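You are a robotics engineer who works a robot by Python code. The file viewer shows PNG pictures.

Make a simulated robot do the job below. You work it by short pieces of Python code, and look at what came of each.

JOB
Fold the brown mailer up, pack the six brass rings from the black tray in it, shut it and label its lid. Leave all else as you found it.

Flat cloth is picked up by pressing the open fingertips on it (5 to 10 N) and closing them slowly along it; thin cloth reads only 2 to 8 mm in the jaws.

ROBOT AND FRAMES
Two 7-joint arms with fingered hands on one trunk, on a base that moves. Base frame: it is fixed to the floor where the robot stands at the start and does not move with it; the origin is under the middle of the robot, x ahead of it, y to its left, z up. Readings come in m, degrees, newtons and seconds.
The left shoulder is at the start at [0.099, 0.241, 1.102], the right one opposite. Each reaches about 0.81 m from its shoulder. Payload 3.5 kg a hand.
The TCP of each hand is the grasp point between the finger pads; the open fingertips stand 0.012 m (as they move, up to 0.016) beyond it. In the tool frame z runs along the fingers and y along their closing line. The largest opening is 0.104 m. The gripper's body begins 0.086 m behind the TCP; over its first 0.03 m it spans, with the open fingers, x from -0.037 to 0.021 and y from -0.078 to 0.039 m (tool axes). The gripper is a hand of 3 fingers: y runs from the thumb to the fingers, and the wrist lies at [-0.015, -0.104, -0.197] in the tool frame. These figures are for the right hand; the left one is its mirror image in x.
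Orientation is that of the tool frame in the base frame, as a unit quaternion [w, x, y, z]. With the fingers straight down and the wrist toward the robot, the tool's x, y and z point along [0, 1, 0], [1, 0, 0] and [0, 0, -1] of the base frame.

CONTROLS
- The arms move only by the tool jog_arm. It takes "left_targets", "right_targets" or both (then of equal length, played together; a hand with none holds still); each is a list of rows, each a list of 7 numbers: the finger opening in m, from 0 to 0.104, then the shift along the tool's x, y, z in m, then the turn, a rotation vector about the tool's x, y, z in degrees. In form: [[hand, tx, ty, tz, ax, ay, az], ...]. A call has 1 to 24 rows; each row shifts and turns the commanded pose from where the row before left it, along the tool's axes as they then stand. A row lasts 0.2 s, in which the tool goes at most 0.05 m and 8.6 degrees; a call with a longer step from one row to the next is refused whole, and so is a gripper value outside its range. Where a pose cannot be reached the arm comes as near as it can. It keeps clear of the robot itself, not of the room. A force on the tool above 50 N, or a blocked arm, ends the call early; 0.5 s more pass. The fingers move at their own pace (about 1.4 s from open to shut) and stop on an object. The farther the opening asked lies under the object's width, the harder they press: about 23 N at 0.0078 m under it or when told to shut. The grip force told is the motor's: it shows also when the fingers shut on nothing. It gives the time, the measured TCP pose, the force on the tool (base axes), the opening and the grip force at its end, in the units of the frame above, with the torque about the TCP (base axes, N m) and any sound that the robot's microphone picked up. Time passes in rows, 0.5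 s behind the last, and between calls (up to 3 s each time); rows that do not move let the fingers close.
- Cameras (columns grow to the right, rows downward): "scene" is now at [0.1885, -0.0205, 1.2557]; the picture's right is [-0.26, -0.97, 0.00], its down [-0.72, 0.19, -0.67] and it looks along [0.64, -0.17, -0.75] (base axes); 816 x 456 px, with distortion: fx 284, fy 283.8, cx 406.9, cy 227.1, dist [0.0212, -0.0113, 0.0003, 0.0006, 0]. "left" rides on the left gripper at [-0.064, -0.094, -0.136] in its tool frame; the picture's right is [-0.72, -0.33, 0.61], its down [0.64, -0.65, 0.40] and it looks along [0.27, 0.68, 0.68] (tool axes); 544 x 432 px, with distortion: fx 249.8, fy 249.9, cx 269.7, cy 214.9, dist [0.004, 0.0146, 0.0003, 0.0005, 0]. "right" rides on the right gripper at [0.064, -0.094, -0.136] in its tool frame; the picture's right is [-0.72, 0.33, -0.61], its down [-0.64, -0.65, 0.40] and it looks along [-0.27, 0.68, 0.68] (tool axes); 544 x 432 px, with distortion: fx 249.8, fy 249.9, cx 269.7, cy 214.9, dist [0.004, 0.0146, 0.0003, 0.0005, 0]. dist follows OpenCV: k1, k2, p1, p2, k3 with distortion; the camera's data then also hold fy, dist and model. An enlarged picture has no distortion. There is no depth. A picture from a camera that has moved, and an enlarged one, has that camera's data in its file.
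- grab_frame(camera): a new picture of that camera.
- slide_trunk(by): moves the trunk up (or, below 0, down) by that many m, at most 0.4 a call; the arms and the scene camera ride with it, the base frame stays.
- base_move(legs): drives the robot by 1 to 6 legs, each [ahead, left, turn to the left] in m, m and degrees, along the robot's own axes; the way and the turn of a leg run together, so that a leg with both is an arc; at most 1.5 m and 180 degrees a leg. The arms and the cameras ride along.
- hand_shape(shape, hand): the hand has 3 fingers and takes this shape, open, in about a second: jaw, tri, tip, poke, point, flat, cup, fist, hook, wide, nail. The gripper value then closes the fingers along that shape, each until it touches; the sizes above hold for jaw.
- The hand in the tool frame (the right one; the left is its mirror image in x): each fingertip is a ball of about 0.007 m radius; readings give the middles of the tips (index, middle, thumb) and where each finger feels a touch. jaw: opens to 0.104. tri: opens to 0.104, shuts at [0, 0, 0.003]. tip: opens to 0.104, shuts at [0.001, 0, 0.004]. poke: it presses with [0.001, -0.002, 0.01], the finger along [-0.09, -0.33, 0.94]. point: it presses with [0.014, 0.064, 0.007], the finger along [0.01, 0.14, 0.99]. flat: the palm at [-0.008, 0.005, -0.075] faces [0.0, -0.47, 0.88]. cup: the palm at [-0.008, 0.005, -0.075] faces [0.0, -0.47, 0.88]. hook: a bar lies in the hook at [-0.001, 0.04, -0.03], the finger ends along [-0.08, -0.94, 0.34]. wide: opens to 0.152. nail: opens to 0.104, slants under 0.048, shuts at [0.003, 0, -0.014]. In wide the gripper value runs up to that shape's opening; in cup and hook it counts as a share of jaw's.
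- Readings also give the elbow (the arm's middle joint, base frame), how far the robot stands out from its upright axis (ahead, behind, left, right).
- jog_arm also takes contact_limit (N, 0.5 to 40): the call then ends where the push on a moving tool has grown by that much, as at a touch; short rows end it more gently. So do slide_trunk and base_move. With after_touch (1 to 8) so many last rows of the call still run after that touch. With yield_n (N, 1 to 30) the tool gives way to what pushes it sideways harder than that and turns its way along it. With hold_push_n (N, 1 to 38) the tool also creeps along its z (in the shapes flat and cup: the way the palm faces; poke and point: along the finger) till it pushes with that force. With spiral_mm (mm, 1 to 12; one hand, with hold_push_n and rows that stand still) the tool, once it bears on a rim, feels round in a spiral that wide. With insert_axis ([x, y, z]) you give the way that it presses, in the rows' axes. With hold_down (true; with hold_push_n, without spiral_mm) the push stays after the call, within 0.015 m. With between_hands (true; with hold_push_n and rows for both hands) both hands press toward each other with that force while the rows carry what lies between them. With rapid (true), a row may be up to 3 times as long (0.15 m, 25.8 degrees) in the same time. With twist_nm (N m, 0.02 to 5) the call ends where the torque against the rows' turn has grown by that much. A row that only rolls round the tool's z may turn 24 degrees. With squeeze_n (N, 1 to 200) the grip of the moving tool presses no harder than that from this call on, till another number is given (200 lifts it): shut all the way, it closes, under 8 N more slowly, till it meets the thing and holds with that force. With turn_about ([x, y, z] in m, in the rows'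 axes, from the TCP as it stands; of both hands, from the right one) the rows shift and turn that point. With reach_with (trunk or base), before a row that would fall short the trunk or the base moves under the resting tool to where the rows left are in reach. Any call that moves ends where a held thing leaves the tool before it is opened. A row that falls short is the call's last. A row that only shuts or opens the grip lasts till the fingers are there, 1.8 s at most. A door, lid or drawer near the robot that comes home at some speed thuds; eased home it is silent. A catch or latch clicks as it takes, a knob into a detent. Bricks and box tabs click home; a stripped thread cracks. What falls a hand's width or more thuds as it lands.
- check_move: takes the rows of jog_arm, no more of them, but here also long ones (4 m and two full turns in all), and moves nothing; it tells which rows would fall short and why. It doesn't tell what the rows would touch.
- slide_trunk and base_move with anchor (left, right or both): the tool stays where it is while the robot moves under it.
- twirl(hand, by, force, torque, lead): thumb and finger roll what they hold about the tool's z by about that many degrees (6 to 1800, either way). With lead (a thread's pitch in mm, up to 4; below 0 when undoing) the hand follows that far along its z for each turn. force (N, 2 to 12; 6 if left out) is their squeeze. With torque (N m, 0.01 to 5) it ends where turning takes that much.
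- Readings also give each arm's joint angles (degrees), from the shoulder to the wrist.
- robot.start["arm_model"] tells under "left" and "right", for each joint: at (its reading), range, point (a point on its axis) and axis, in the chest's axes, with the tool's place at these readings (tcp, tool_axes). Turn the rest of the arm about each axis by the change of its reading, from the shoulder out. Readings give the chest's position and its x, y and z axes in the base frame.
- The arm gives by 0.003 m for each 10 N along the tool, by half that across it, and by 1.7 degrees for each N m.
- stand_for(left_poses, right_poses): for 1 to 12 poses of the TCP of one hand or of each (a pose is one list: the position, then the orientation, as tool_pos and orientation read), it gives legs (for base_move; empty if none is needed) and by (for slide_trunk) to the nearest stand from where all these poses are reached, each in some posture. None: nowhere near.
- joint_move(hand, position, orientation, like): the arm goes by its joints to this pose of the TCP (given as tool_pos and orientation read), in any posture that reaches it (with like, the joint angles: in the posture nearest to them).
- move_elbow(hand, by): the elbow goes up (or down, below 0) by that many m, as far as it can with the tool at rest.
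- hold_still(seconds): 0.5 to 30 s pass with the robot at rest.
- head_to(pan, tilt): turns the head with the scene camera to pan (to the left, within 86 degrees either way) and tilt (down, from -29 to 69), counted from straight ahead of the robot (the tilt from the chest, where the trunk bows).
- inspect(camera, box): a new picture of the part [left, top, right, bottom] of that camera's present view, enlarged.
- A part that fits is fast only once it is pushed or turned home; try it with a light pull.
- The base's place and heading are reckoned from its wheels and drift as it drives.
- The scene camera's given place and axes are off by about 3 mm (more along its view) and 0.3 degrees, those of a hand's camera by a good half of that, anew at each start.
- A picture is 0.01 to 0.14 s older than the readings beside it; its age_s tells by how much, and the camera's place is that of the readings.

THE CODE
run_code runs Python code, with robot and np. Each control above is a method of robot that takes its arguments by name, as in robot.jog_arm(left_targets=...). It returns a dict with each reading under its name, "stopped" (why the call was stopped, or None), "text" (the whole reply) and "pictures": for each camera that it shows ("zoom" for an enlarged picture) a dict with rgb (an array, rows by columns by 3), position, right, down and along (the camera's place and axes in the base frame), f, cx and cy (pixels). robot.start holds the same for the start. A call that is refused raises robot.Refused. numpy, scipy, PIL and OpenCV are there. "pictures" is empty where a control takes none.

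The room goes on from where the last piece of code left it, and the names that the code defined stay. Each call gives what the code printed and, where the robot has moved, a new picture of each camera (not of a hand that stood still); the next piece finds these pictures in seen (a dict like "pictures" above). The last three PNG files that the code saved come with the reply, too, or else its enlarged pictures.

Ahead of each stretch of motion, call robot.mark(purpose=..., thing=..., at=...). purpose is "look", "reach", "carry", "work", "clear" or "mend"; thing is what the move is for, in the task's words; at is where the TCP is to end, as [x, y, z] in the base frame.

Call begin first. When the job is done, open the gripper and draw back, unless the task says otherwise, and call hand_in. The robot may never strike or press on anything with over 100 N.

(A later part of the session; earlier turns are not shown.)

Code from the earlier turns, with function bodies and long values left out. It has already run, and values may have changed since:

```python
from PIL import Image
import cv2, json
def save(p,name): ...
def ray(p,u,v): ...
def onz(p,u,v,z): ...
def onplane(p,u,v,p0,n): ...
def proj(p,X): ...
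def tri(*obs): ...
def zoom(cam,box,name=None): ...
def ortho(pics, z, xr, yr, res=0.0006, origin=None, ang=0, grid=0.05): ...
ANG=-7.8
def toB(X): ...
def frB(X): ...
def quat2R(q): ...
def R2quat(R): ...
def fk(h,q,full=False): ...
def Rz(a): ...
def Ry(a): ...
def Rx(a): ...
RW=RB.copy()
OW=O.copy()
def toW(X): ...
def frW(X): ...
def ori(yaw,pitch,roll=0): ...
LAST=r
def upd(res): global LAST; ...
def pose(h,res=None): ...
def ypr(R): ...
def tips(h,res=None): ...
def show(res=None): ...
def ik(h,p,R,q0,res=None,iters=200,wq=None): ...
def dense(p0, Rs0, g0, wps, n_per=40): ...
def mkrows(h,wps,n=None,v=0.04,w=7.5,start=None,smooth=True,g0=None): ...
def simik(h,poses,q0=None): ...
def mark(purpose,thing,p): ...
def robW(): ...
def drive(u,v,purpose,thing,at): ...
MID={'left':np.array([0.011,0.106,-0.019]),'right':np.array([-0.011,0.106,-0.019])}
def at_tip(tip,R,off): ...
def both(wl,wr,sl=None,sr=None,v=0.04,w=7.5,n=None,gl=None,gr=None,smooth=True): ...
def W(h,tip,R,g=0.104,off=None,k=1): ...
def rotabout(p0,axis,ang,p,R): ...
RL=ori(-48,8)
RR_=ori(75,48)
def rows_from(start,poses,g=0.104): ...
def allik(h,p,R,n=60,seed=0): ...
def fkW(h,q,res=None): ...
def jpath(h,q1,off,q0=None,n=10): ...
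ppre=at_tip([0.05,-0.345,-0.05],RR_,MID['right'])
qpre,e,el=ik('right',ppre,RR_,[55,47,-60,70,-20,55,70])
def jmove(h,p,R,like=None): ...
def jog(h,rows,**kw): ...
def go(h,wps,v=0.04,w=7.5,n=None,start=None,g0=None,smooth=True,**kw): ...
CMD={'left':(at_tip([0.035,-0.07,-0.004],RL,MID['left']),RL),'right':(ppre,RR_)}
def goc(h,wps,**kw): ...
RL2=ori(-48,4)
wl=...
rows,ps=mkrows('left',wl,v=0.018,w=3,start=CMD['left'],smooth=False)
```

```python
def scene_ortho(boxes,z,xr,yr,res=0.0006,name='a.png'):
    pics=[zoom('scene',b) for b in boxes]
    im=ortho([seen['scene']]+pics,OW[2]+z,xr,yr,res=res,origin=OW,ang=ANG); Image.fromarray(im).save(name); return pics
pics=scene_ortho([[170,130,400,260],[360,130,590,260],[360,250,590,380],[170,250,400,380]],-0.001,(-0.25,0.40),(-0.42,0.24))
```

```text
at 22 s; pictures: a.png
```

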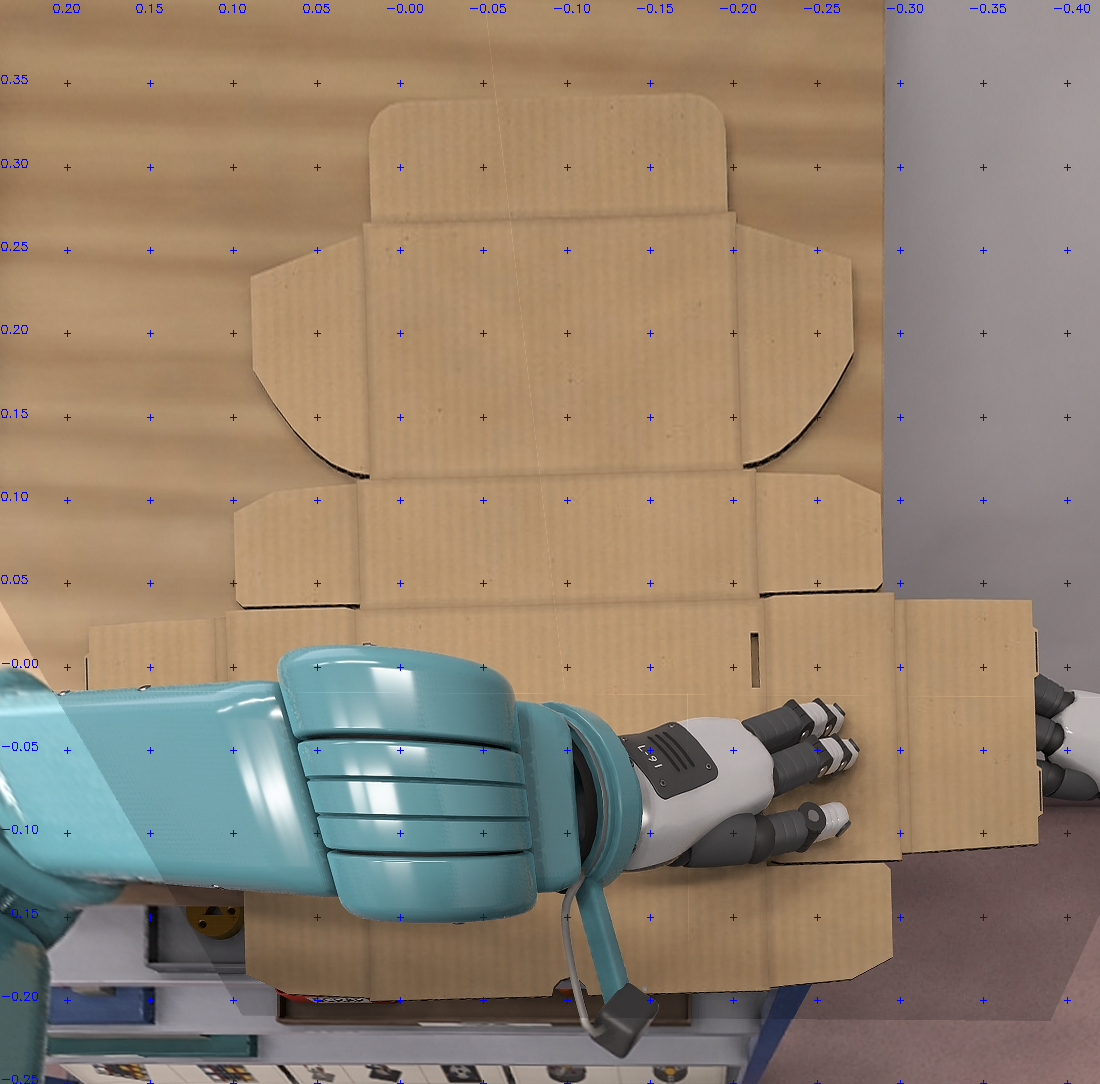

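```python
RL3=ori(-45,5)
wl=[W('left',[-0.036,-0.25,0.022],RL2,k=1.5),W('left',[-0.012,-0.10,0.024],RL3),W('left',[-0.009,-0.077,0.008],RL3,k=2),W('left',[-0.009,-0.077,-0.017],RL3,k=4)]
mark('mend','brown mailer',wl[-1][0])
goc('left',wl); show()
wl=[W('left',[-0.043,-0.167,-0.017],RL3)]
mark('carry','brown mailer',wl[-1][0])
goc('left',wl,v=0.009); show()
pics=scene_ortho([[170,130,400,260],[360,130,590,260],[360,250,590,380],[170,250,400,380]],-0.001,(-0.25,0.40),(-0.5,0.16))
```

```text
t 24.5 stopped None []
left p [-0.0883 -0.01   -0.0375] ypr [-44.9   7.4   0.4] F [-2.9  3.2 10.5] w 0.0001 0.1 flat q [67.1, 69.9, -64.0, 140.7, 56.5, -53.7, 28.9]
   tips [[-0.0296, -0.0852, 0.0031], [-0.0052, -0.0781, 0.0032], [-0.082, -0.0739, 0.0148]] [('left_touch', [[-0.0119, 0.0979, -0.0228], [0.011, 0.1103, -0.0213], None])]
right p [ 0.0232 -0.3974 -0.1414] ypr [75.  48.3  0.2] F [-1.2 -0.5 -0.8] w 0.0005 0.1 flat q [51.1, 48.5, -58.9, 62.9, -18.6, 65.0, 66.4]
   tips [[0.0255, -0.349, -0.0574], [0.0484, -0.3456, -0.0495], [-0.015, -0.3842, -0.0673]] []
t 26.6 stopped None ['left hand out of reach, approached as far as the arm can: row 8 (row 8: joint 4 at its end (1 is at the shoulder); short by 0.008 m and 0.0 degrees)']
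left p [-0.1073 -0.07   -0.0344] ypr [-43.8   8.5   0.3] F [ 2.1  6.1 15.8] w 0.096 0.0 flat q [68.2, 57.4, -67.0, 145.5, 44.1, -65.8, 43.0]
   tips [[-0.05, -0.142, 0.0037], [-0.0251, -0.1327, 0.0024], [-0.1005, -0.133, 0.0189]] [('left_touch', [[-0.0122, 0.0943, -0.0184], [0.0107, 0.1063, -0.017], None])]
right p [ 0.0233 -0.3973 -0.1413] ypr [74.9 48.1  0.1] F [-0.2  0.6  0.3] w 0.0005 0.0 flat q [51.1, 48.5, -58.9, 63.0, -18.6, 65.0, 66.4]
   tips [[0.0257, -0.3486, -0.0574], [0.0486, -0.3453, -0.0495], [-0.0149, -0.3838, -0.0673]] []
at 27 s; pictures: scene, left, a.png
```

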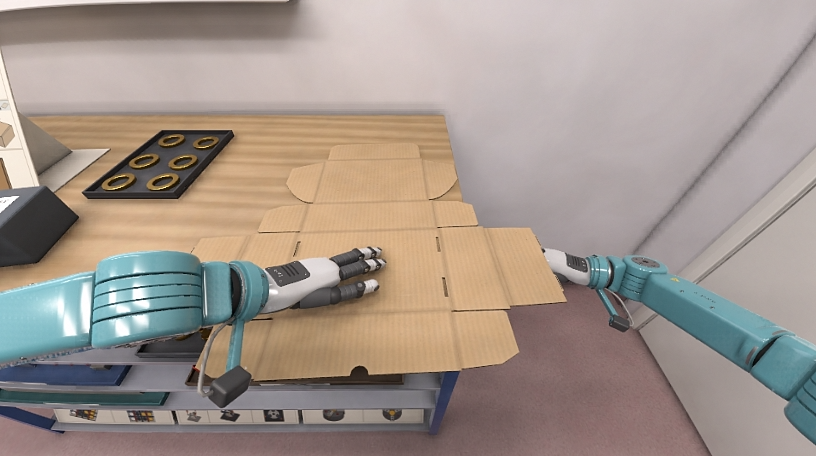

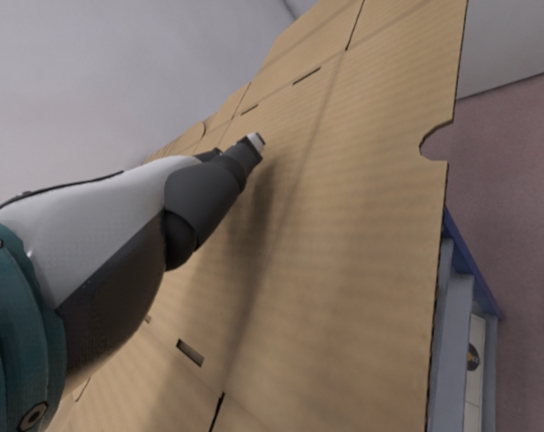

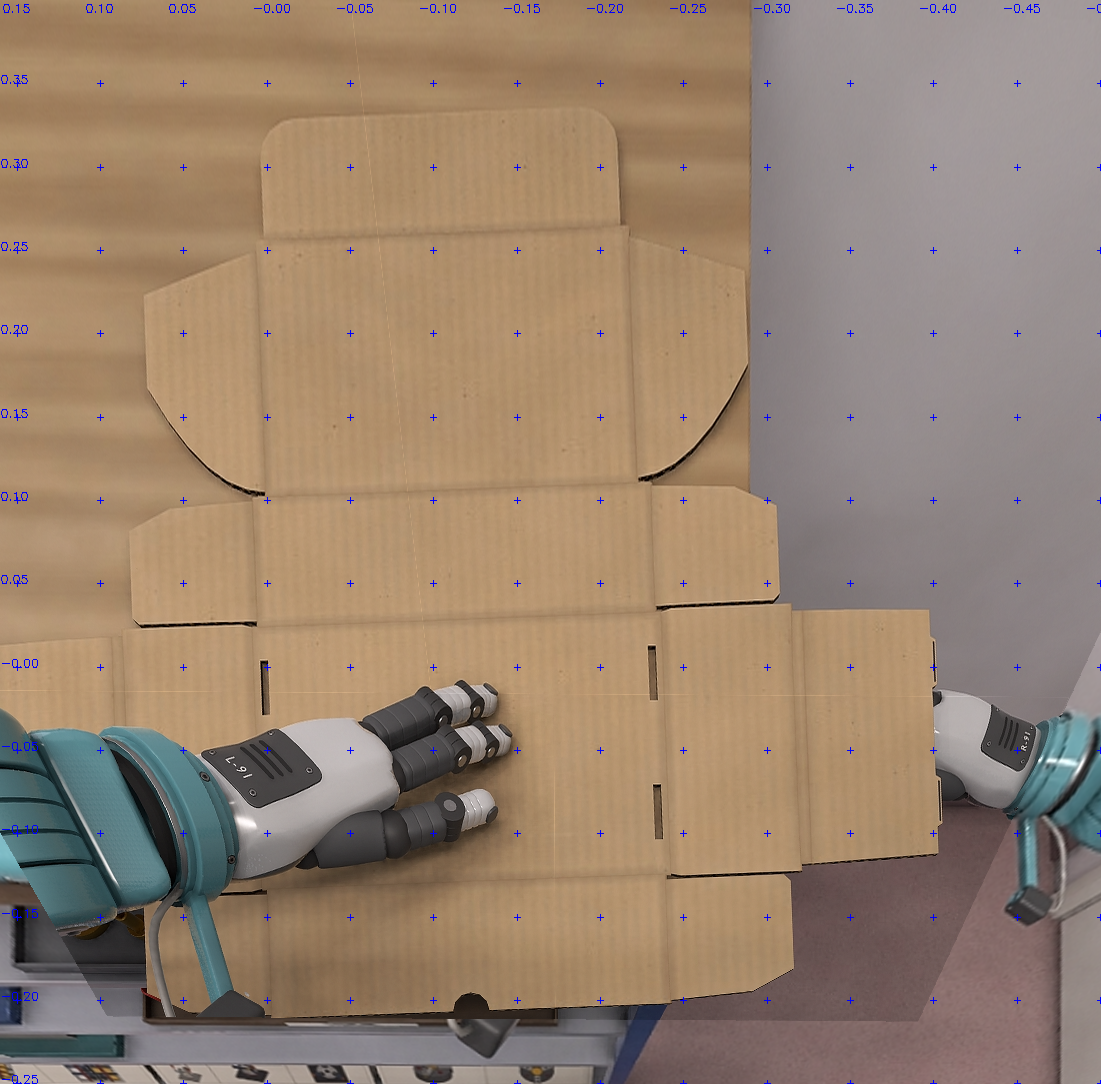

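```python
def T(p,R,g,k=1): return (np.array(p,float),R,g,k)
def goboth(wl,wr,v=0.04,w=7.5,n=None,gl=None,gr=None,smooth=True,check=False,**kw):
    a,b,pa,pb=both(wl,wr,sl=CMD['left'],sr=CMD['right'],v=v,w=w,n=n,gl=gl,gr=gr,smooth=smooth)
    if check: print(len(a),robot.check_move(left_targets=a[:24],right_targets=b[:24])['text']); return pa,pb
    for i in range(0,len(a),24):
        res=upd(robot.jog_arm(left_targets=a[i:i+24],right_targets=b[i:i+24],**kw))
        if res['stopped'] or 'out of reach' in res['text']: break
    bad=res['stopped'] or 'out of reach' in res['text']
    CMD['left']=pose('left') if bad else (np.array(wl[-1][0]),wl[-1][1]); CMD['right']=pose('right') if bad else (np.array(wr[-1][0]),wr[-1][1])
    return res
def goc(h,wps,check=False,**kw):
    if check:
        rows,ps=mkrows(h,wps,start=CMD[h],**{k:kw[k] for k in kw if k in('v','w','n','g0','smooth')}); print(len(rows),robot.check_move(**{h+'_targets':rows[:24]})['text']); return ps
    res=go(h,wps,start=CMD[h],**kw); bad=res['stopped'] or 'out of reach' in res['text']
    CMD[h]=pose(h) if bad else (np.array(wps[-1][0]),wps[-1][1]); return res
def shape(h,s): return upd(robot.hand_shape(shape=s,hand=h))
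CMD['left']=(at_tip([-0.030,-0.142,-0.017],RL3,MID['left']),RL3); CMD['right']=pose('right')
RP=ori(75,88)
mark('mend','side panel of the brown mailer',[-0.04,-0.385,-0.005])
shape('right','jaw')
wl=[W('left',[-0.030,-0.15,0.02],RL3,k=2),W('left',[-0.038,-0.25,0.035],ori(-48,5))]
wr=[T([-0.01,-0.44,-0.09],ori(75,66),0.07),T([-0.05,-0.43,-0.005],RP,0.03)]
goboth(wl,wr,gr=0.104,check=True)
goboth(wl,wr,gr=0.104); show()
```

```text
6 left hand would fall short: row 2 (row 2: joint 4 at its end (1 is at the shoulder); short by 0.008 m and 0.0 degrees; another posture of the arm reaches the last pose; with reach_with the robot looks for a place from which the rows are in reach)
left fingertips at the last pose, as now bent (base frame): [[0.577, -0.596, 0.946], [0.603, -0.593, 0.944], [0.531, -0.577, 0.966]]
right fingertips at the last pose, as now bent (base frame): [[0.562, -0.767, 0.957], [0.578, -0.773, 0.961], [0.556, -0.768, 0.848]]
t 28.3 stopped None ['left hand out of reach, approached as far as the arm can: row 1 (row 1: joint 4 at its end (1 is at the shoulder); short by 0.009 m and 0.0 degrees)']
left p [-0.1056 -0.0713 -0.0292] ypr [-44.3   7.2   0.1] F [ 2.4  2.6 10.5] w 0.0002 0.1 flat q [70.2, 56.3, -66.3, 144.8, 47.9, -67.5, 42.2]
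   tips [[-0.0486, -0.1438, 0.0071], [-0.0266, -0.1343, 0.0005], [-0.0984, -0.1351, 0.0232]] [('left_touch', [None, [0.0105, 0.1031, -0.0133], None])]
right p [ 0.0127 -0.4212 -0.1244] ypr [74.8 54.4 -0. ] F [ 0.3 -0.1  0. ] w 0.0943 9.4 jaw q [48.2, 50.0, -55.5, 60.7, -13.6, 72.2, 63.5]
   tips [[0.0157, -0.3874, -0.0853], [0.032, -0.3902, -0.0835], [0.0056, -0.446, -0.169]] []
at 28 s; pictures: scene, right, left
```

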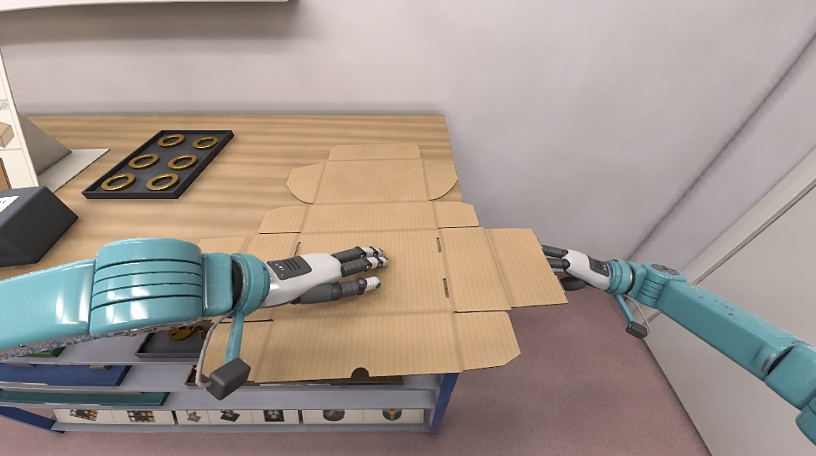

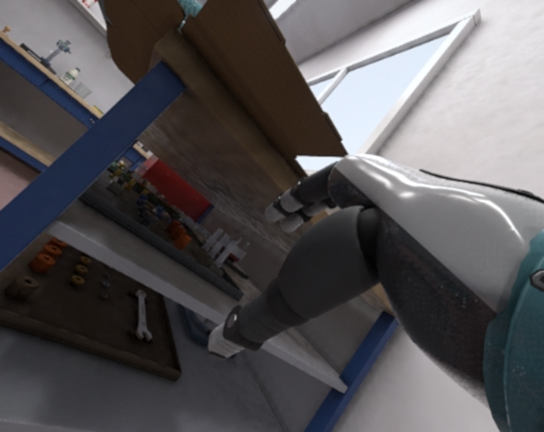

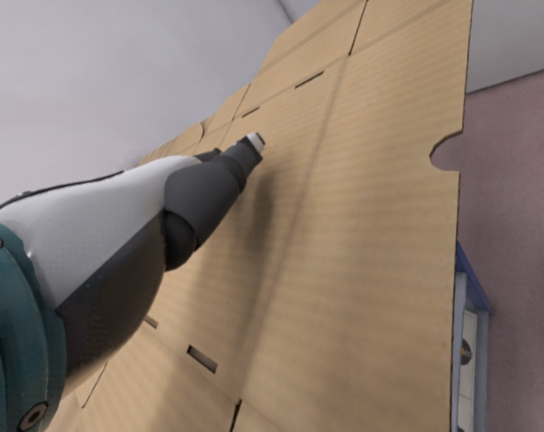

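```python
def okcheck(**kw):
    t=robot.check_move(**kw)['text']; ok=t.startswith('every row')
    if not ok: print('CHECK:',t)
    return ok
def goboth(wl,wr,v=0.04,w=7.5,n=None,gl=None,gr=None,smooth=True,check=False,force=False,**kw):
    a,b,pa,pb=both(wl,wr,sl=CMD['left'],sr=CMD['right'],v=v,w=w,n=n,gl=gl,gr=gr,smooth=smooth)
    ok=okcheck(left_targets=a[:24],right_targets=b[:24])
    if check: print(len(a),'rows',ok); return pa,pb
    if not ok and not force: raise RuntimeError('not in reach')
    for i in range(0,len(a),24):
        res=upd(robot.jog_arm(left_targets=a[i:i+24],right_targets=b[i:i+24],**kw))
        if res['stopped'] or 'out of reach' in res['text']: break
    bad=res['stopped'] or 'out of reach' in res['text']
    CMD['left']=pose('left') if bad else (np.array(wl[-1][0]),wl[-1][1]); CMD['right']=pose('right') if bad else (np.array(wr[-1][0]),wr[-1][1])
    if bad: show(); raise RuntimeError('ended early')
    return res
def goc(h,wps,check=False,force=False,expect_stop=False,**kw):
    rows,ps=mkrows(h,wps,start=CMD[h],**{k:kw[k] for k in kw if k in('v','w','n','g0','smooth')})
    ok=okcheck(**{h+'_targets':rows[:24]})
    if check: print(len(rows),'rows',ok); return ps
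    if not ok and not force: raise RuntimeError('not in reach')
    res=go(h,wps,start=CMD[h],**kw); bad=res['stopped'] or 'out of reach' in res['text']
    CMD[h]=pose(h) if bad else (np.array(wps[-1][0]),wps[-1][1])
    if bad and not expect_stop: show(); raise RuntimeError('ended early')
    return res
def sync(*hs):
    for h in hs or ('left','right'): CMD[h]=pose(h)
CMD['left']=(at_tip([-0.034,-0.144,-0.004],RL3,MID['left']),RL3); sync('right')
wl=[W('left',[-0.005,-0.15,0.022],RL3,k=0.6),W('left',[-0.025,-0.25,0.035],ori(-48,5))]
wr=[T([-0.02,-0.44,-0.08],ori(75,68),0.06),T([-0.05,-0.43,-0.005],RP,0.03)]
goboth(wl,wr,gr=0.09); show()
zz=zoom('scene',[460,190,660,330],'a.png')
```

```text
t 30.4 stopped None []
left p [-0.0969 -0.1747  0.0027] ypr [-48.    4.6  -0.3] F [-0.3 -0.2  0.7] w 0.0002 0.0 flat q [81.3, 30.4, -69.8, 133.4, 51.0, -80.8, 48.0]
   tips [[-0.0434, -0.2517, 0.0349], [-0.0181, -0.2448, 0.0302], [-0.0911, -0.24, 0.0542]] []
right p [-0.0506 -0.43   -0.004 ] ypr [75.2 88.3  0.1] F [ 0.7 -0.  -0.2] w 0.0292 0.0 jaw q [31.1, 54.8, -41.9, 77.2, 11.9, 83.9, 55.6]
   tips [[-0.0562, -0.4242, 0.0173], [-0.0389, -0.4288, 0.018], [-0.0499, -0.4277, -0.027]] []
at 30 s; pictures: scene, right, left, a.png
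```

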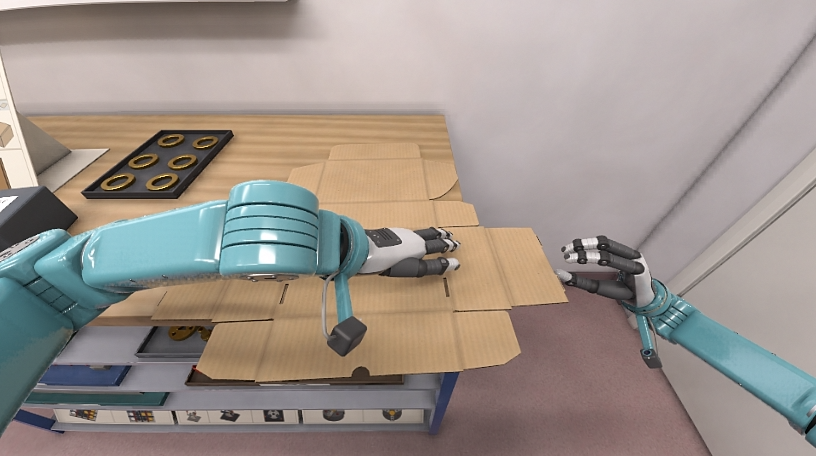

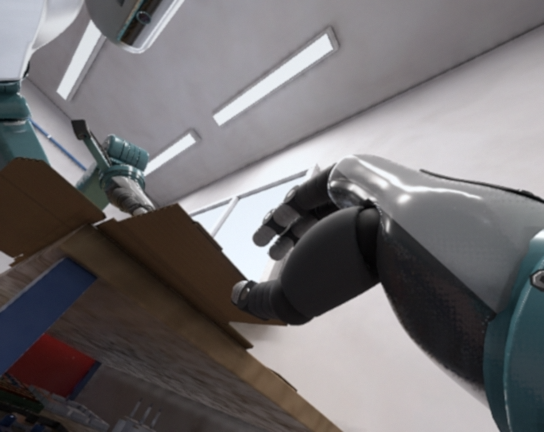

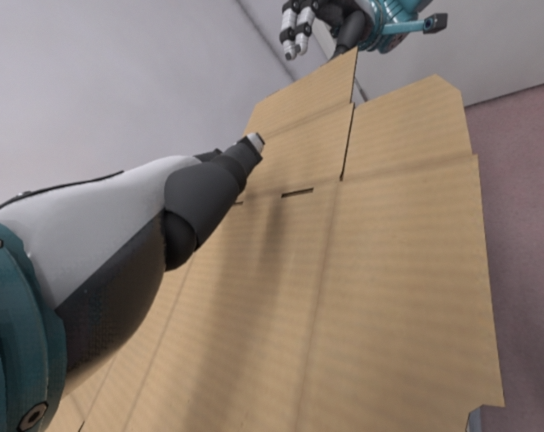

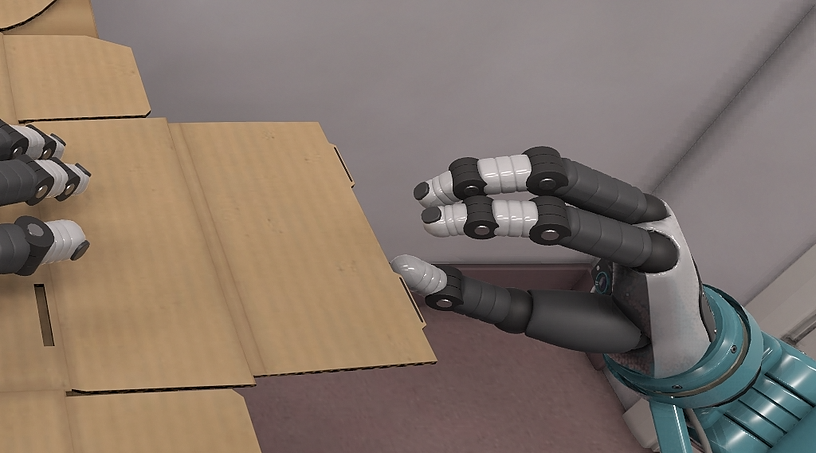

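```python
sync()
mark('reach','side panel of the brown mailer',[-0.04,-0.385,-0.004])
rows,_=mkrows('right',[T([-0.04,-0.385,-0.004],RP,0.022)],v=0.025,g0=0.03,start=CMD['right'])
rows+=[[0.0]+[0.0]*6]
jog('right',rows,squeeze_n=12); CMD['right']=(np.array([-0.04,-0.385,-0.004]),RP); show()
mark('carry','brown mailer',[-0.058,-0.467,-0.004])
goc('right',[T([-0.058,-0.467,-0.004],RP,0.0)],v=0.018); show()
pics=scene_ortho([[230,130,460,260],[400,130,630,260],[400,250,630,390],[200,250,430,400]],-0.001,(-0.27,0.36),(-0.52,0.12))
```

```text
t 32.8 stopped None []
left p [-0.0969 -0.1746  0.0025] ypr [-48.    4.6  -0.3] F [ 0.5 -0.3  0.3] w 0.0002 0.0 flat q [81.3, 30.4, -69.9, 133.4, 51.0, -80.8, 48.0]
   tips [[-0.0434, -0.2516, 0.0347], [-0.0181, -0.2447, 0.03], [-0.0911, -0.2399, 0.054]] []
right p [-0.0396 -0.3845 -0.0061] ypr [75.1 88.2  0.1] F [ 0.4  0.2 -0.8] w 0.0002 12.0 jaw q [32.4, 50.8, -43.1, 80.5, 9.9, 77.5, 53.8]
   tips [[-0.0445, -0.3792, -0.0014], [-0.028, -0.3847, -0.0012], [-0.0392, -0.3828, -0.0144]] [('right_touch', [[0.0063, -0.0002, 0.0038], [-0.011, 0.0008, 0.0047], [0.0002, -0.003, 0.0021]])]
t 34.7 stopped None []
left p [-0.0969 -0.1746  0.0025] ypr [-48.    4.6  -0.3] F [ 0.4 -0.7  0. ] w 0.0002 0.0 flat q [81.3, 30.4, -69.9, 133.4, 51.0, -80.8, 48.0]
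   tips [[-0.0434, -0.2516, 0.0347], [-0.0181, -0.2447, 0.03], [-0.0911, -0.2399, 0.054]] []
right p [-0.0588 -0.4673 -0.0057] ypr [75.4 88.2  0.1] F [-0.2  0.1 -0.7] w 0.0 12.5 jaw q [29.9, 56.9, -40.4, 72.6, 12.8, 90.0, 57.8]
   tips [[-0.0637, -0.4621, -0.001], [-0.0478, -0.4653, -0.0014], [-0.0584, -0.4656, -0.014]] [('right_touch', [[0.0058, 0.0006, 0.0043], [-0.0111, 0.0001, 0.004], [-0.0001, -0.0033, 0.0019]])]
at 35 s; pictures: scene, right, a.png
```

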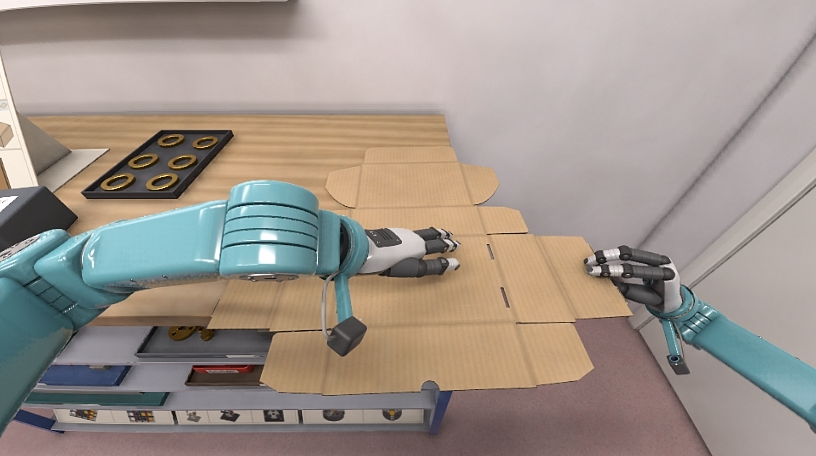

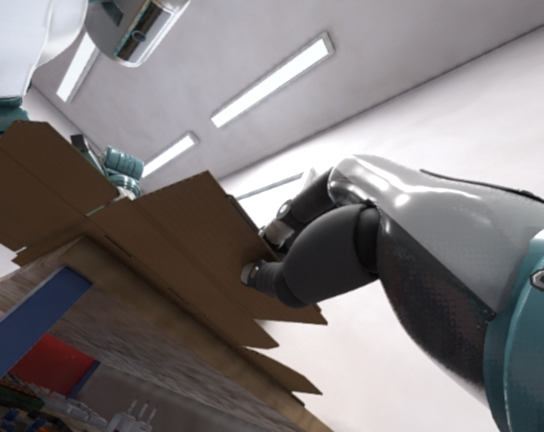

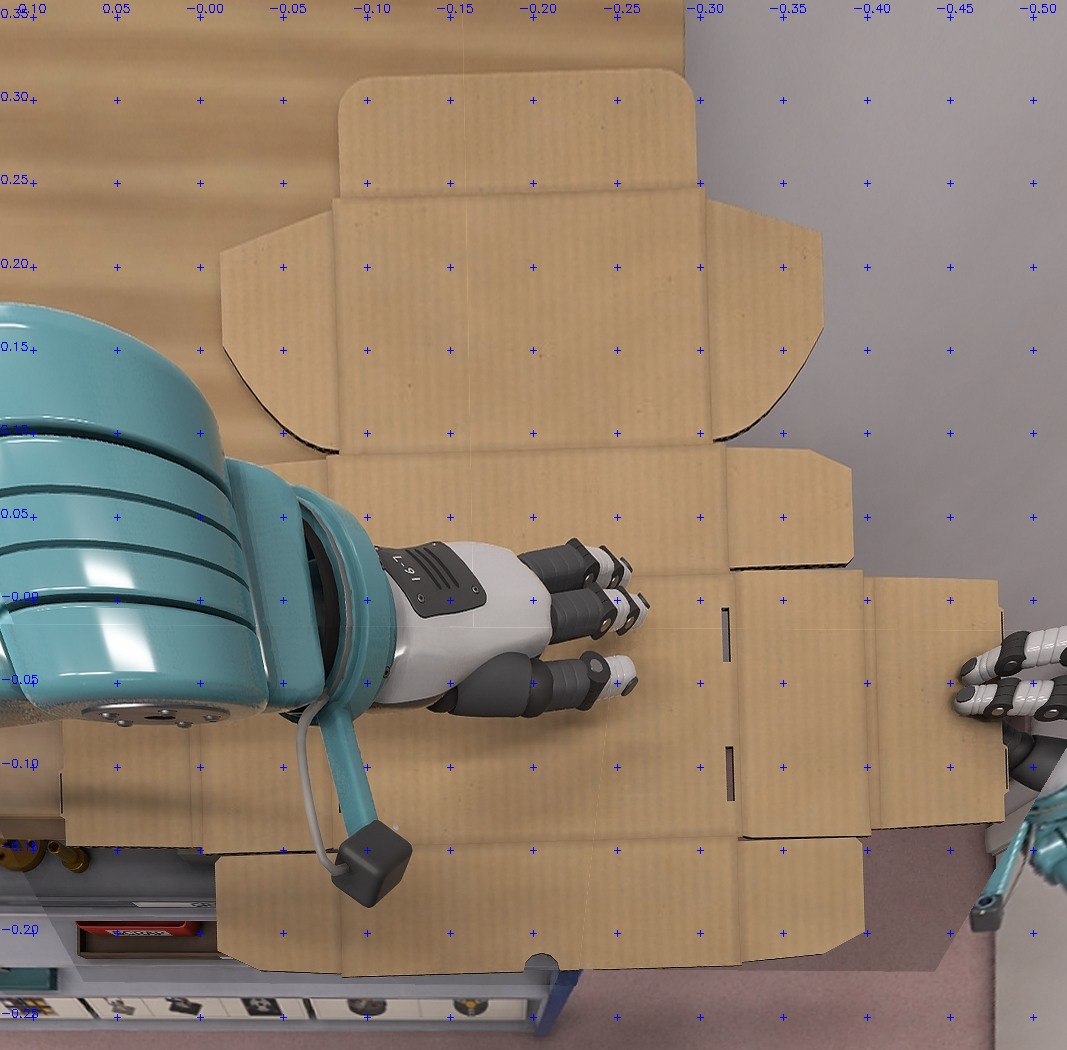

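```python
BOX=[-0.0657,-0.200,1.8]; W0=-0.002
def B(u,v,w): return np.array([BOX[0],BOX[1],W0])+Rz(BOX[2])@np.array([u,v,w],float)
def oB(yaw,pitch,roll=0): return ori(yaw+BOX[2],pitch,roll)
def toBox(p): return Rz(-BOX[2])@(np.array(p)-[BOX[0],BOX[1],W0])
RLh=oB(-48,3); RR_=oB(74,49)
ppre=at_tip(B(0.140,-0.135,-0.045),RR_,MID['right'])
wl=[W('left',B(0.028,-0.058,0.010),RLh),W('left',B(0.028,-0.058,-0.011),RLh,k=4)]
mark('work','base of the brown mailer',wl[-1][0])
goc('left',wl,v=0.02)
wr=[T([-0.059,-0.470,-0.005],RP,0.03,k=12),T([-0.068,-0.512,-0.008],RP,0.03),T([-0.04,-0.505,-0.095],ori(75,68),0.05),T(ppre,RR_,0.09)]
mark('reach','back wall of the brown mailer',ppre)
jog('right',[[0.025]+[0.0]*6],squeeze_n=200)
goc('right',wr[1:],g0=0.025); shape('right','flat'); show()
```

```text
t 41.4 stopped None []
left p [-0.1127 -0.1907 -0.0295] ypr [-46.4   6.1   0.3] F [ 1.6 -2.5 10.3] w 0.0959 0.0 flat q [76.7, 27.6, -75.2, 135.4, 39.6, -82.0, 53.2]
   tips [[-0.0571, -0.2653, 0.006], [-0.0347, -0.2579, 0.0012], [-0.1064, -0.2551, 0.0229]] [('left_touch', [None, [0.011, 0.1051, -0.0163], None])]
right p [ 0.0545 -0.3814 -0.1409] ypr [75.9 48.9 -0.2] F [ 0.1 -0.1  0.6] w 0.0 0.1 flat q [55.0, 40.6, -56.8, 52.2, -23.2, 69.7, 68.0]
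   tips [[0.0544, -0.3338, -0.0547], [0.0785, -0.3301, -0.0518], [0.0079, -0.369, -0.0721]] []
at 41 s; pictures: scene, right, left
```

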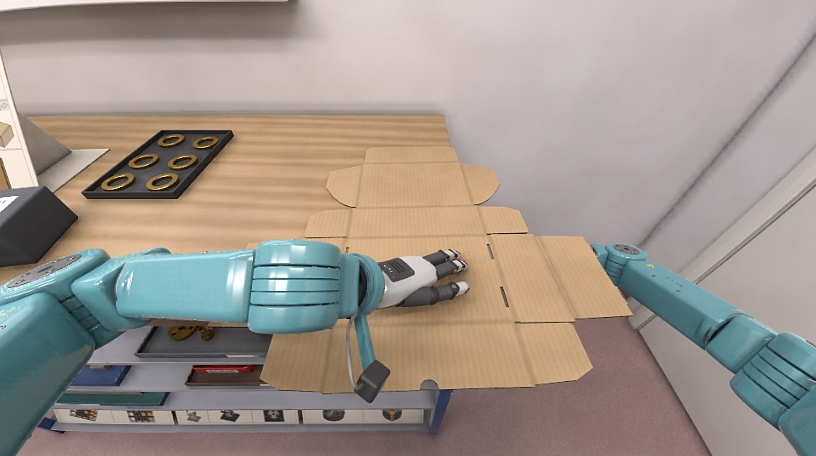

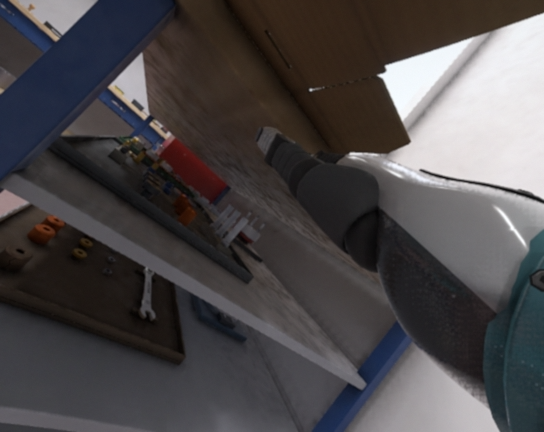

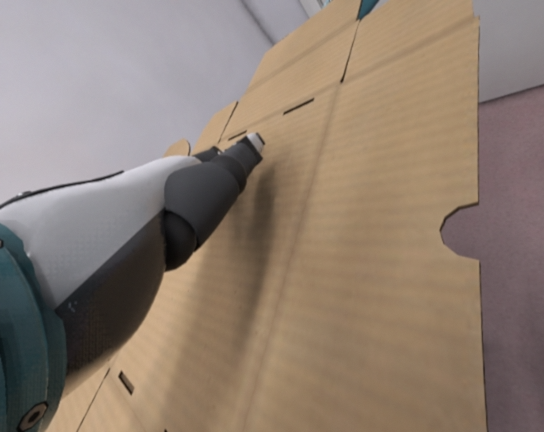

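```python
def backpose(th,r=0.066,vv=None,off=0.0095):
    if vv is None: vv=-0.107+0.012*np.clip((th-35)/30,0,1)
    p0=at_tip(B(0.078+r,vv,-off-0.0015),RR_,MID['right'])
    return rotabout(B(0.078,0,-0.0015),Rz(BOX[2])@[0,-1,0],th,p0,RR_)
wr=[T(*backpose(-8),0.104)]+[T(*backpose(t),0.104) for t in range(0,101,10)]
ps=goc('right',wr,check=True,v=0.02,w=6); goc('right',wr+[T(*backpose(t),0.104) for t in (115,130)],check=True)
mark('work','back wall of the brown mailer',wr[-1][0])
goc('right',wr,v=0.02,w=6); show()
```

```text
21 rows True
20 rows True
t 46.1 stopped None []
left p [-0.1147 -0.1905 -0.028 ] ypr [-46.4   6.3   0.2] F [-2.1  2.4 11.9] w 0.0959 0.1 flat q [76.6, 27.8, -75.2, 135.7, 39.3, -82.0, 53.3]
   tips [[-0.0592, -0.2651, 0.0079], [-0.0344, -0.2581, 0.0025], [-0.1086, -0.2548, 0.0247]] [('left_touch', [None, [0.0105, 0.1048, -0.0152], None])]
right p [ 0.1112 -0.3376  0.0572] ypr [-30.4 172.2 -71.1] F [3.1 0.5 1.9] w 0.096 0.0 flat q [59.2, 30.3, -33.9, 54.1, -29.5, 85.6, -11.8]
   tips [[0.0226, -0.2936, 0.0423], [0.0083, -0.2921, 0.0642], [0.045, -0.3263, 0.0071]] [('right_touch', [None, [-0.0092, 0.1032, -0.0437], None])]
at 46 s; pictures: scene, right
```

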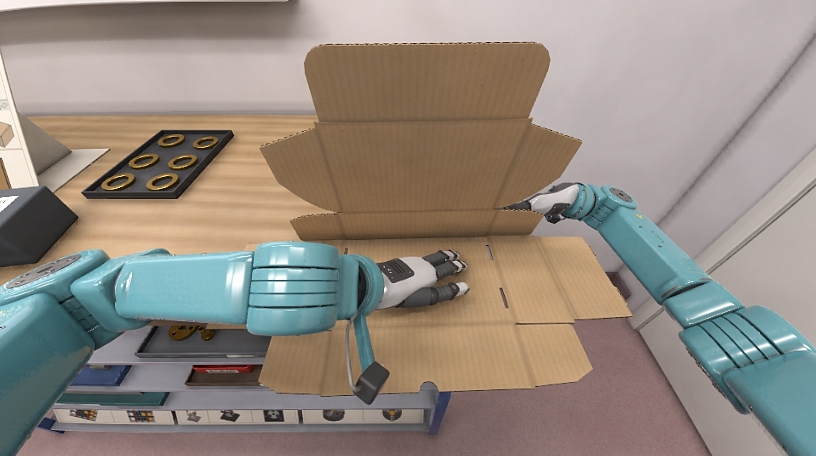

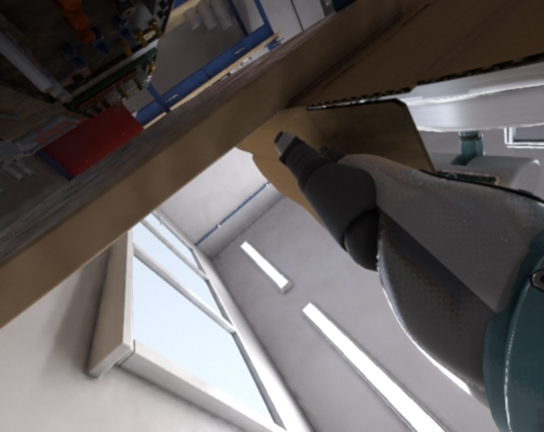

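```python
from scipy.optimize import least_squares
def Hm(R=np.eye(3),t=(0,0,0)):
    M=np.eye(4); M[:3,:3]=R; M[:3,3]=t; return M
A0=dict(back=0,lid=0,tuck=0,front=0,ebL=0,ebR=0,efL=0,efR=0,dL=0,dR=0,sL=0,sR=0,t1L=0,t1R=0,t2L=0,t2R=0)
def panels(A,box=None,tilt=(0,0,0)):
    box=box or BOX
    M0=Hm(Rz(box[2])@Ry(tilt[0])@Rx(tilt[1]),(box[0],box[1],W0-0.0015+tilt[2])); out={}
    out['base']=(M0,[(-.079,-.1225),(.078,-.1225),(.078,.1225),(-.079,.1225)])
    Mb=M0@Hm(Ry(-A['back']),(.078,0,0)); out['back']=(Mb,[(0,-.1195),(.0775,-.1195),(.0775,.1195),(0,.1195)])
    Ml=Mb@Hm(Ry(-A['lid']),(.0775,0,0)); out['lid']=(Ml,[(0,-.1115),(.1535,-.1115),(.1535,.1115),(0,.1115)])
    Mt=Ml@Hm(Ry(-A['tuck']),(.1535,0,0)); out['tuck']=(Mt,[(0,-.107),(.05,-.107),(.0655,-.1015),(.072,-.086),(.072,.086),(.0655,.1015),(.05,.107),(0,.107)])
    Mf=M0@Hm(Ry(A['front']),(-.079,0,0)); out['front']=(Mf,[(0,-.1195),(-.077,-.1195),(-.077,.1195),(0,.1195)])
    for s,n in ((1,'L'),(-1,'R')):
        out['eb'+n]=(Mb@Hm(Rx(s*A['eb'+n]),(0,s*.1195,0)),[(.0045,0),(.0045,s*.071),(.0075,s*.074),(.060,s*.074),(.072,s*.05),(.075,0)])
        out['ef'+n]=(Mf@Hm(Rx(s*A['ef'+n]),(0,s*.1195,0)),[(-.004,0),(-.004,s*.071),(-.007,s*.074),(-.060,s*.074),(-.072,s*.05),(-.075,0)])
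        out['d'+n]=(Ml@Hm(Rx(s*A['d'+n]),(0,s*.1115,0)),[(.003,0),(.007,s*.016),(.02,s*.035),(.04,s*.052),(.067,s*.0685),(.1225,s*.0685),(.1465,0)])
        Ms=M0@Hm(Rx(s*A['s'+n]),(0,s*.1225,0)); out['s'+n]=(Ms,[(-.08,0),(-.08,s*.078),(.0795,s*.078),(.0795,0)])
        M1=Ms@Hm(Rx(s*A['t1'+n]),(0,s*.078,0)); out['t1'+n]=(M1,[(-.077,0),(-.077,s*.0065),(.076,s*.0065),(.076,0)])
        M2=M1@Hm(Rx(s*A['t2'+n]),(0,s*.0065,0)); out['t2'+n]=(M2,[(-.076,0),(-.073,s*.0755),(-.058,s*.0755),(-.056,s*.0785),(-.027,s*.0785),(-.025,s*.0755),(.025,s*.0755),(.027,s*.0785),(.056,s*.0785),(.058,s*.0755),(.0725,s*.0755),(.0755,0)])
    return out
def ppt(A,name,x,y,z=0.0,box=None,tilt=(0,0,0)):
    return (panels(A,box,tilt)[name][0]@[x,y,z,1])[:3]
def overlay(p,A,name=None,box=None,tilt=(0,0,0),scale=1,z=0.0015):
    im=np.ascontiguousarray(np.asarray(p['rgb']).astype(np.uint8))
    if scale!=1: im=cv2.resize(im,None,fx=scale,fy=scale,interpolation=cv2.INTER_CUBIC)
    for n,(M,pts) in panels(A,box,tilt).items():
        P=np.array([(M@[x,y,z,1])[:3] for x,y in pts]); P=np.vstack([P,P[:1]])
        D=np.vstack([np.linspace(P[i],P[i+1],6) for i in range(len(P)-1)]); D=frW(D)
        if ((D-p['position'])@p['along']).min()<0.02: continue
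        uv=(proj(p,D)+0.5)*scale-0.5
        cv2.polylines(im,[np.round(uv*16).astype(np.int32)],False,(0,255,0),1,cv2.LINE_AA,4)
    if name: Image.fromarray(im).save(name)
    return im
def fit(obs,A,keys,fitbox=False):
    # obs: (pic,u,v,panel,x,y[,z])
    def res(x):
        AA=dict(A); AA.update(zip(keys,x)); bx=[x[-3]/1000,x[-2]/1000,x[-1]] if fitbox else None
        return np.concatenate([proj(o[0],frW(ppt(AA,o[3],o[4],o[5],o[6] if len(o)>6 else 0.0015,bx)))[0]-o[1:3] for o in obs])
    x0=[A[k] for k in keys]+([BOX[0]*1000,BOX[1]*1000,BOX[2]] if fitbox else [])
    s=least_squares(res,x0); print({k:round(float(v),1) for k,v in zip(keys+(['u_mm','v_mm','ang'] if fitbox else []),s.x)},'res',s.fun.round(1).tolist())
    AA=dict(A); AA.update(zip(keys,s.x))
    return (AA,[s.x[-3]/1000,s.x[-2]/1000,s.x[-1]]) if fitbox else AA
s=seen['scene']; A=dict(A0,back=95,lid=-20)
A=fit([(s,314,122,'lid',.1535,.1115),(s,531,119,'lid',.1535,-.1115),(s,260,146,'dL',.1225,.0685),(s,582,141,'dR',.1225,-.0685),(s,324,43,'tuck',.072,.086),(s,532,42,'tuck',.072,-.086),(s,339,211,'back',.0775,.1115),(s,500,208,'back',.0775,-.1115)],A,['back','lid','tuck'])
overlay(s,A,'a.png',scale=1.6); zz=zoom('scene',[250,150,620,260],'b.png')
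```

```text
{'back': 99.9, 'lid': 0.9, 'tuck': -2.5} res [3.2, 0.4, 0.5, -0.4, 2.0, 1.5, -1.0, 0.2, 2.5, 0.9, 0.4, -0.4, 4.7, 1.6, -6.7, 0.8]
at 47 s; pictures: a.png, b.png
```

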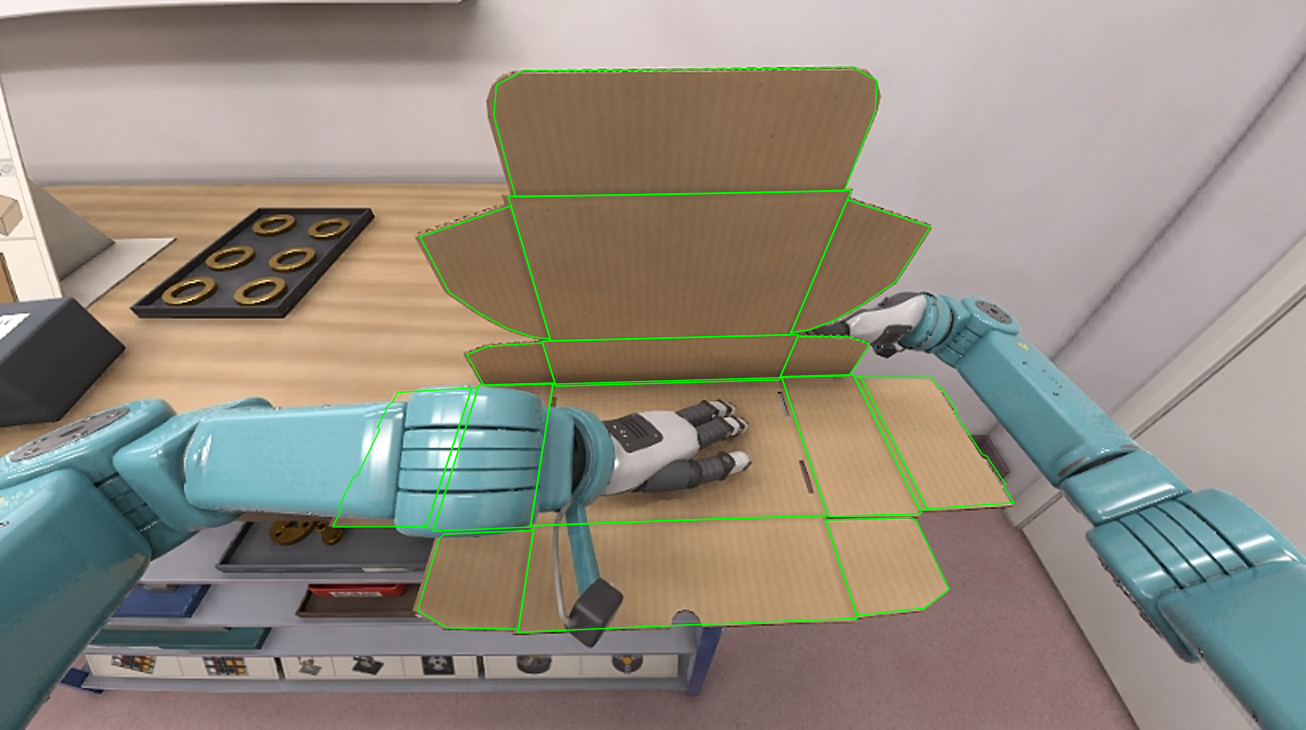

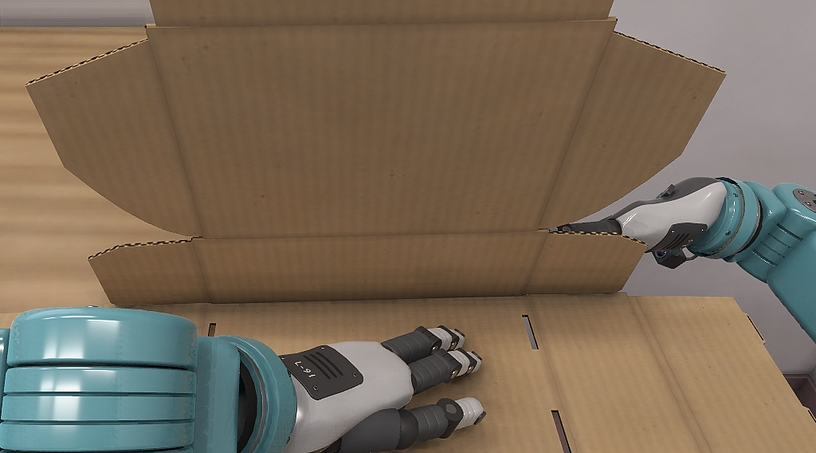

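```python
wr=[T(*backpose(t),0.104) for t in (106,112)]+[T(*backpose(112),0.104,k=1000)]+[T(*backpose(t),0.104) for t in (100,90,80,70,60)]
mark('work','back wall of the brown mailer',wr[-1][0])
goc('right',wr,v=0.02,w=6); show()
```

```text
t 49.5 stopped None []
left p [-0.1147 -0.1904 -0.028 ] ypr [-46.4   6.3   0.2] F [-1.   0.8 12. ] w 0.0959 0.0 flat q [76.5, 27.8, -75.4, 135.6, 39.3, -81.8, 53.2]
   tips [[-0.0592, -0.265, 0.0079], [-0.0345, -0.258, 0.0025], [-0.1086, -0.2547, 0.0247]] [('left_touch', [None, [0.0109, 0.1058, -0.0151], None])]
right p [ 0.1271 -0.3408 -0.022 ] ypr [ 62.1  74.3 -56.5] F [-0.4 -0.6 -0.4] w 0.096 0.1 flat q [59.8, 31.4, -43.2, 48.6, -25.3, 77.5, 19.0]
   tips [[0.0493, -0.2969, 0.0229], [0.0571, -0.2929, 0.0474], [0.0441, -0.3303, -0.0179]] []
at 50 s; pictures: scene, right
```

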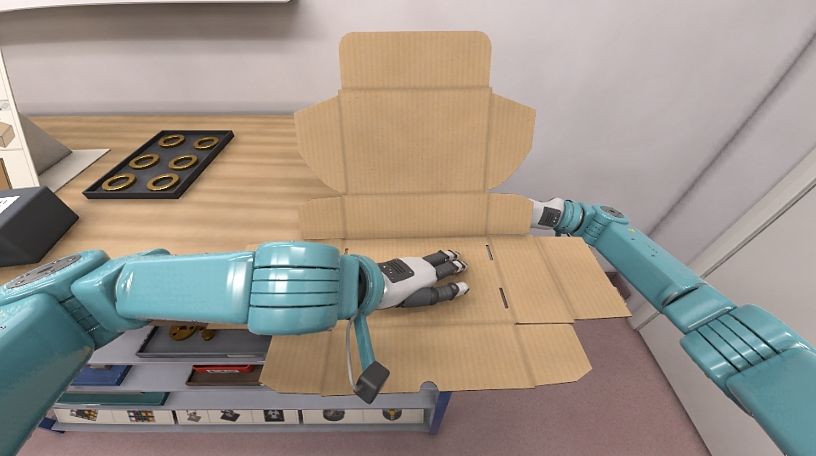

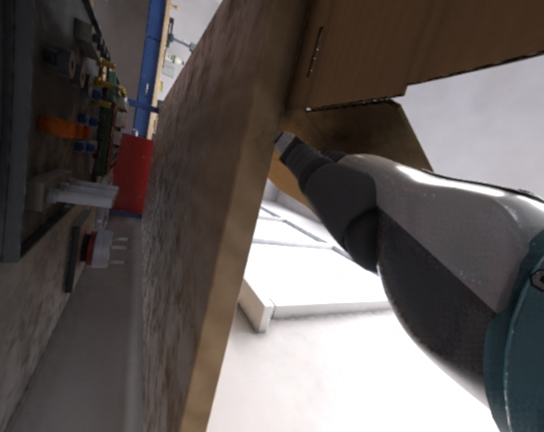

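```python
s=seen['scene']; A=dict(A0,back=70)
A=fit([(s,339,89,'lid',.1535,.1115),(s,493,88,'lid',.1535,-.1115),(s,293,113,'dL',.1225,.0685),(s,536,108,'dR',.1225,-.0685),(s,353,32,'tuck',.072,.086),(s,477,31,'tuck',.072,-.086),(s,345,194,'back',.0775,.1115),(s,490,191,'back',.0775,-.1115)],A,['back','lid','tuck'])
s2=robot.grab_frame(camera='scene'); print(s2['time_s'] if 'time_s' in s2 else s2.keys())
overlay(s2['pictures']['scene'],A,'a.png',scale=1.6)
```

```text
{'back': 66.4, 'lid': -3.5, 'tuck': -2.8} res [-0.3, 1.7, 0.2, 0.4, 0.4, 1.6, 1.3, 2.6, 0.1, 0.5, 1.3, 0.4, 2.7, 2.3, -4.3, 2.0]
dict_keys(['stopped', 'text', 'taken', 'pictures'])
at 50 s; pictures: a.png
```

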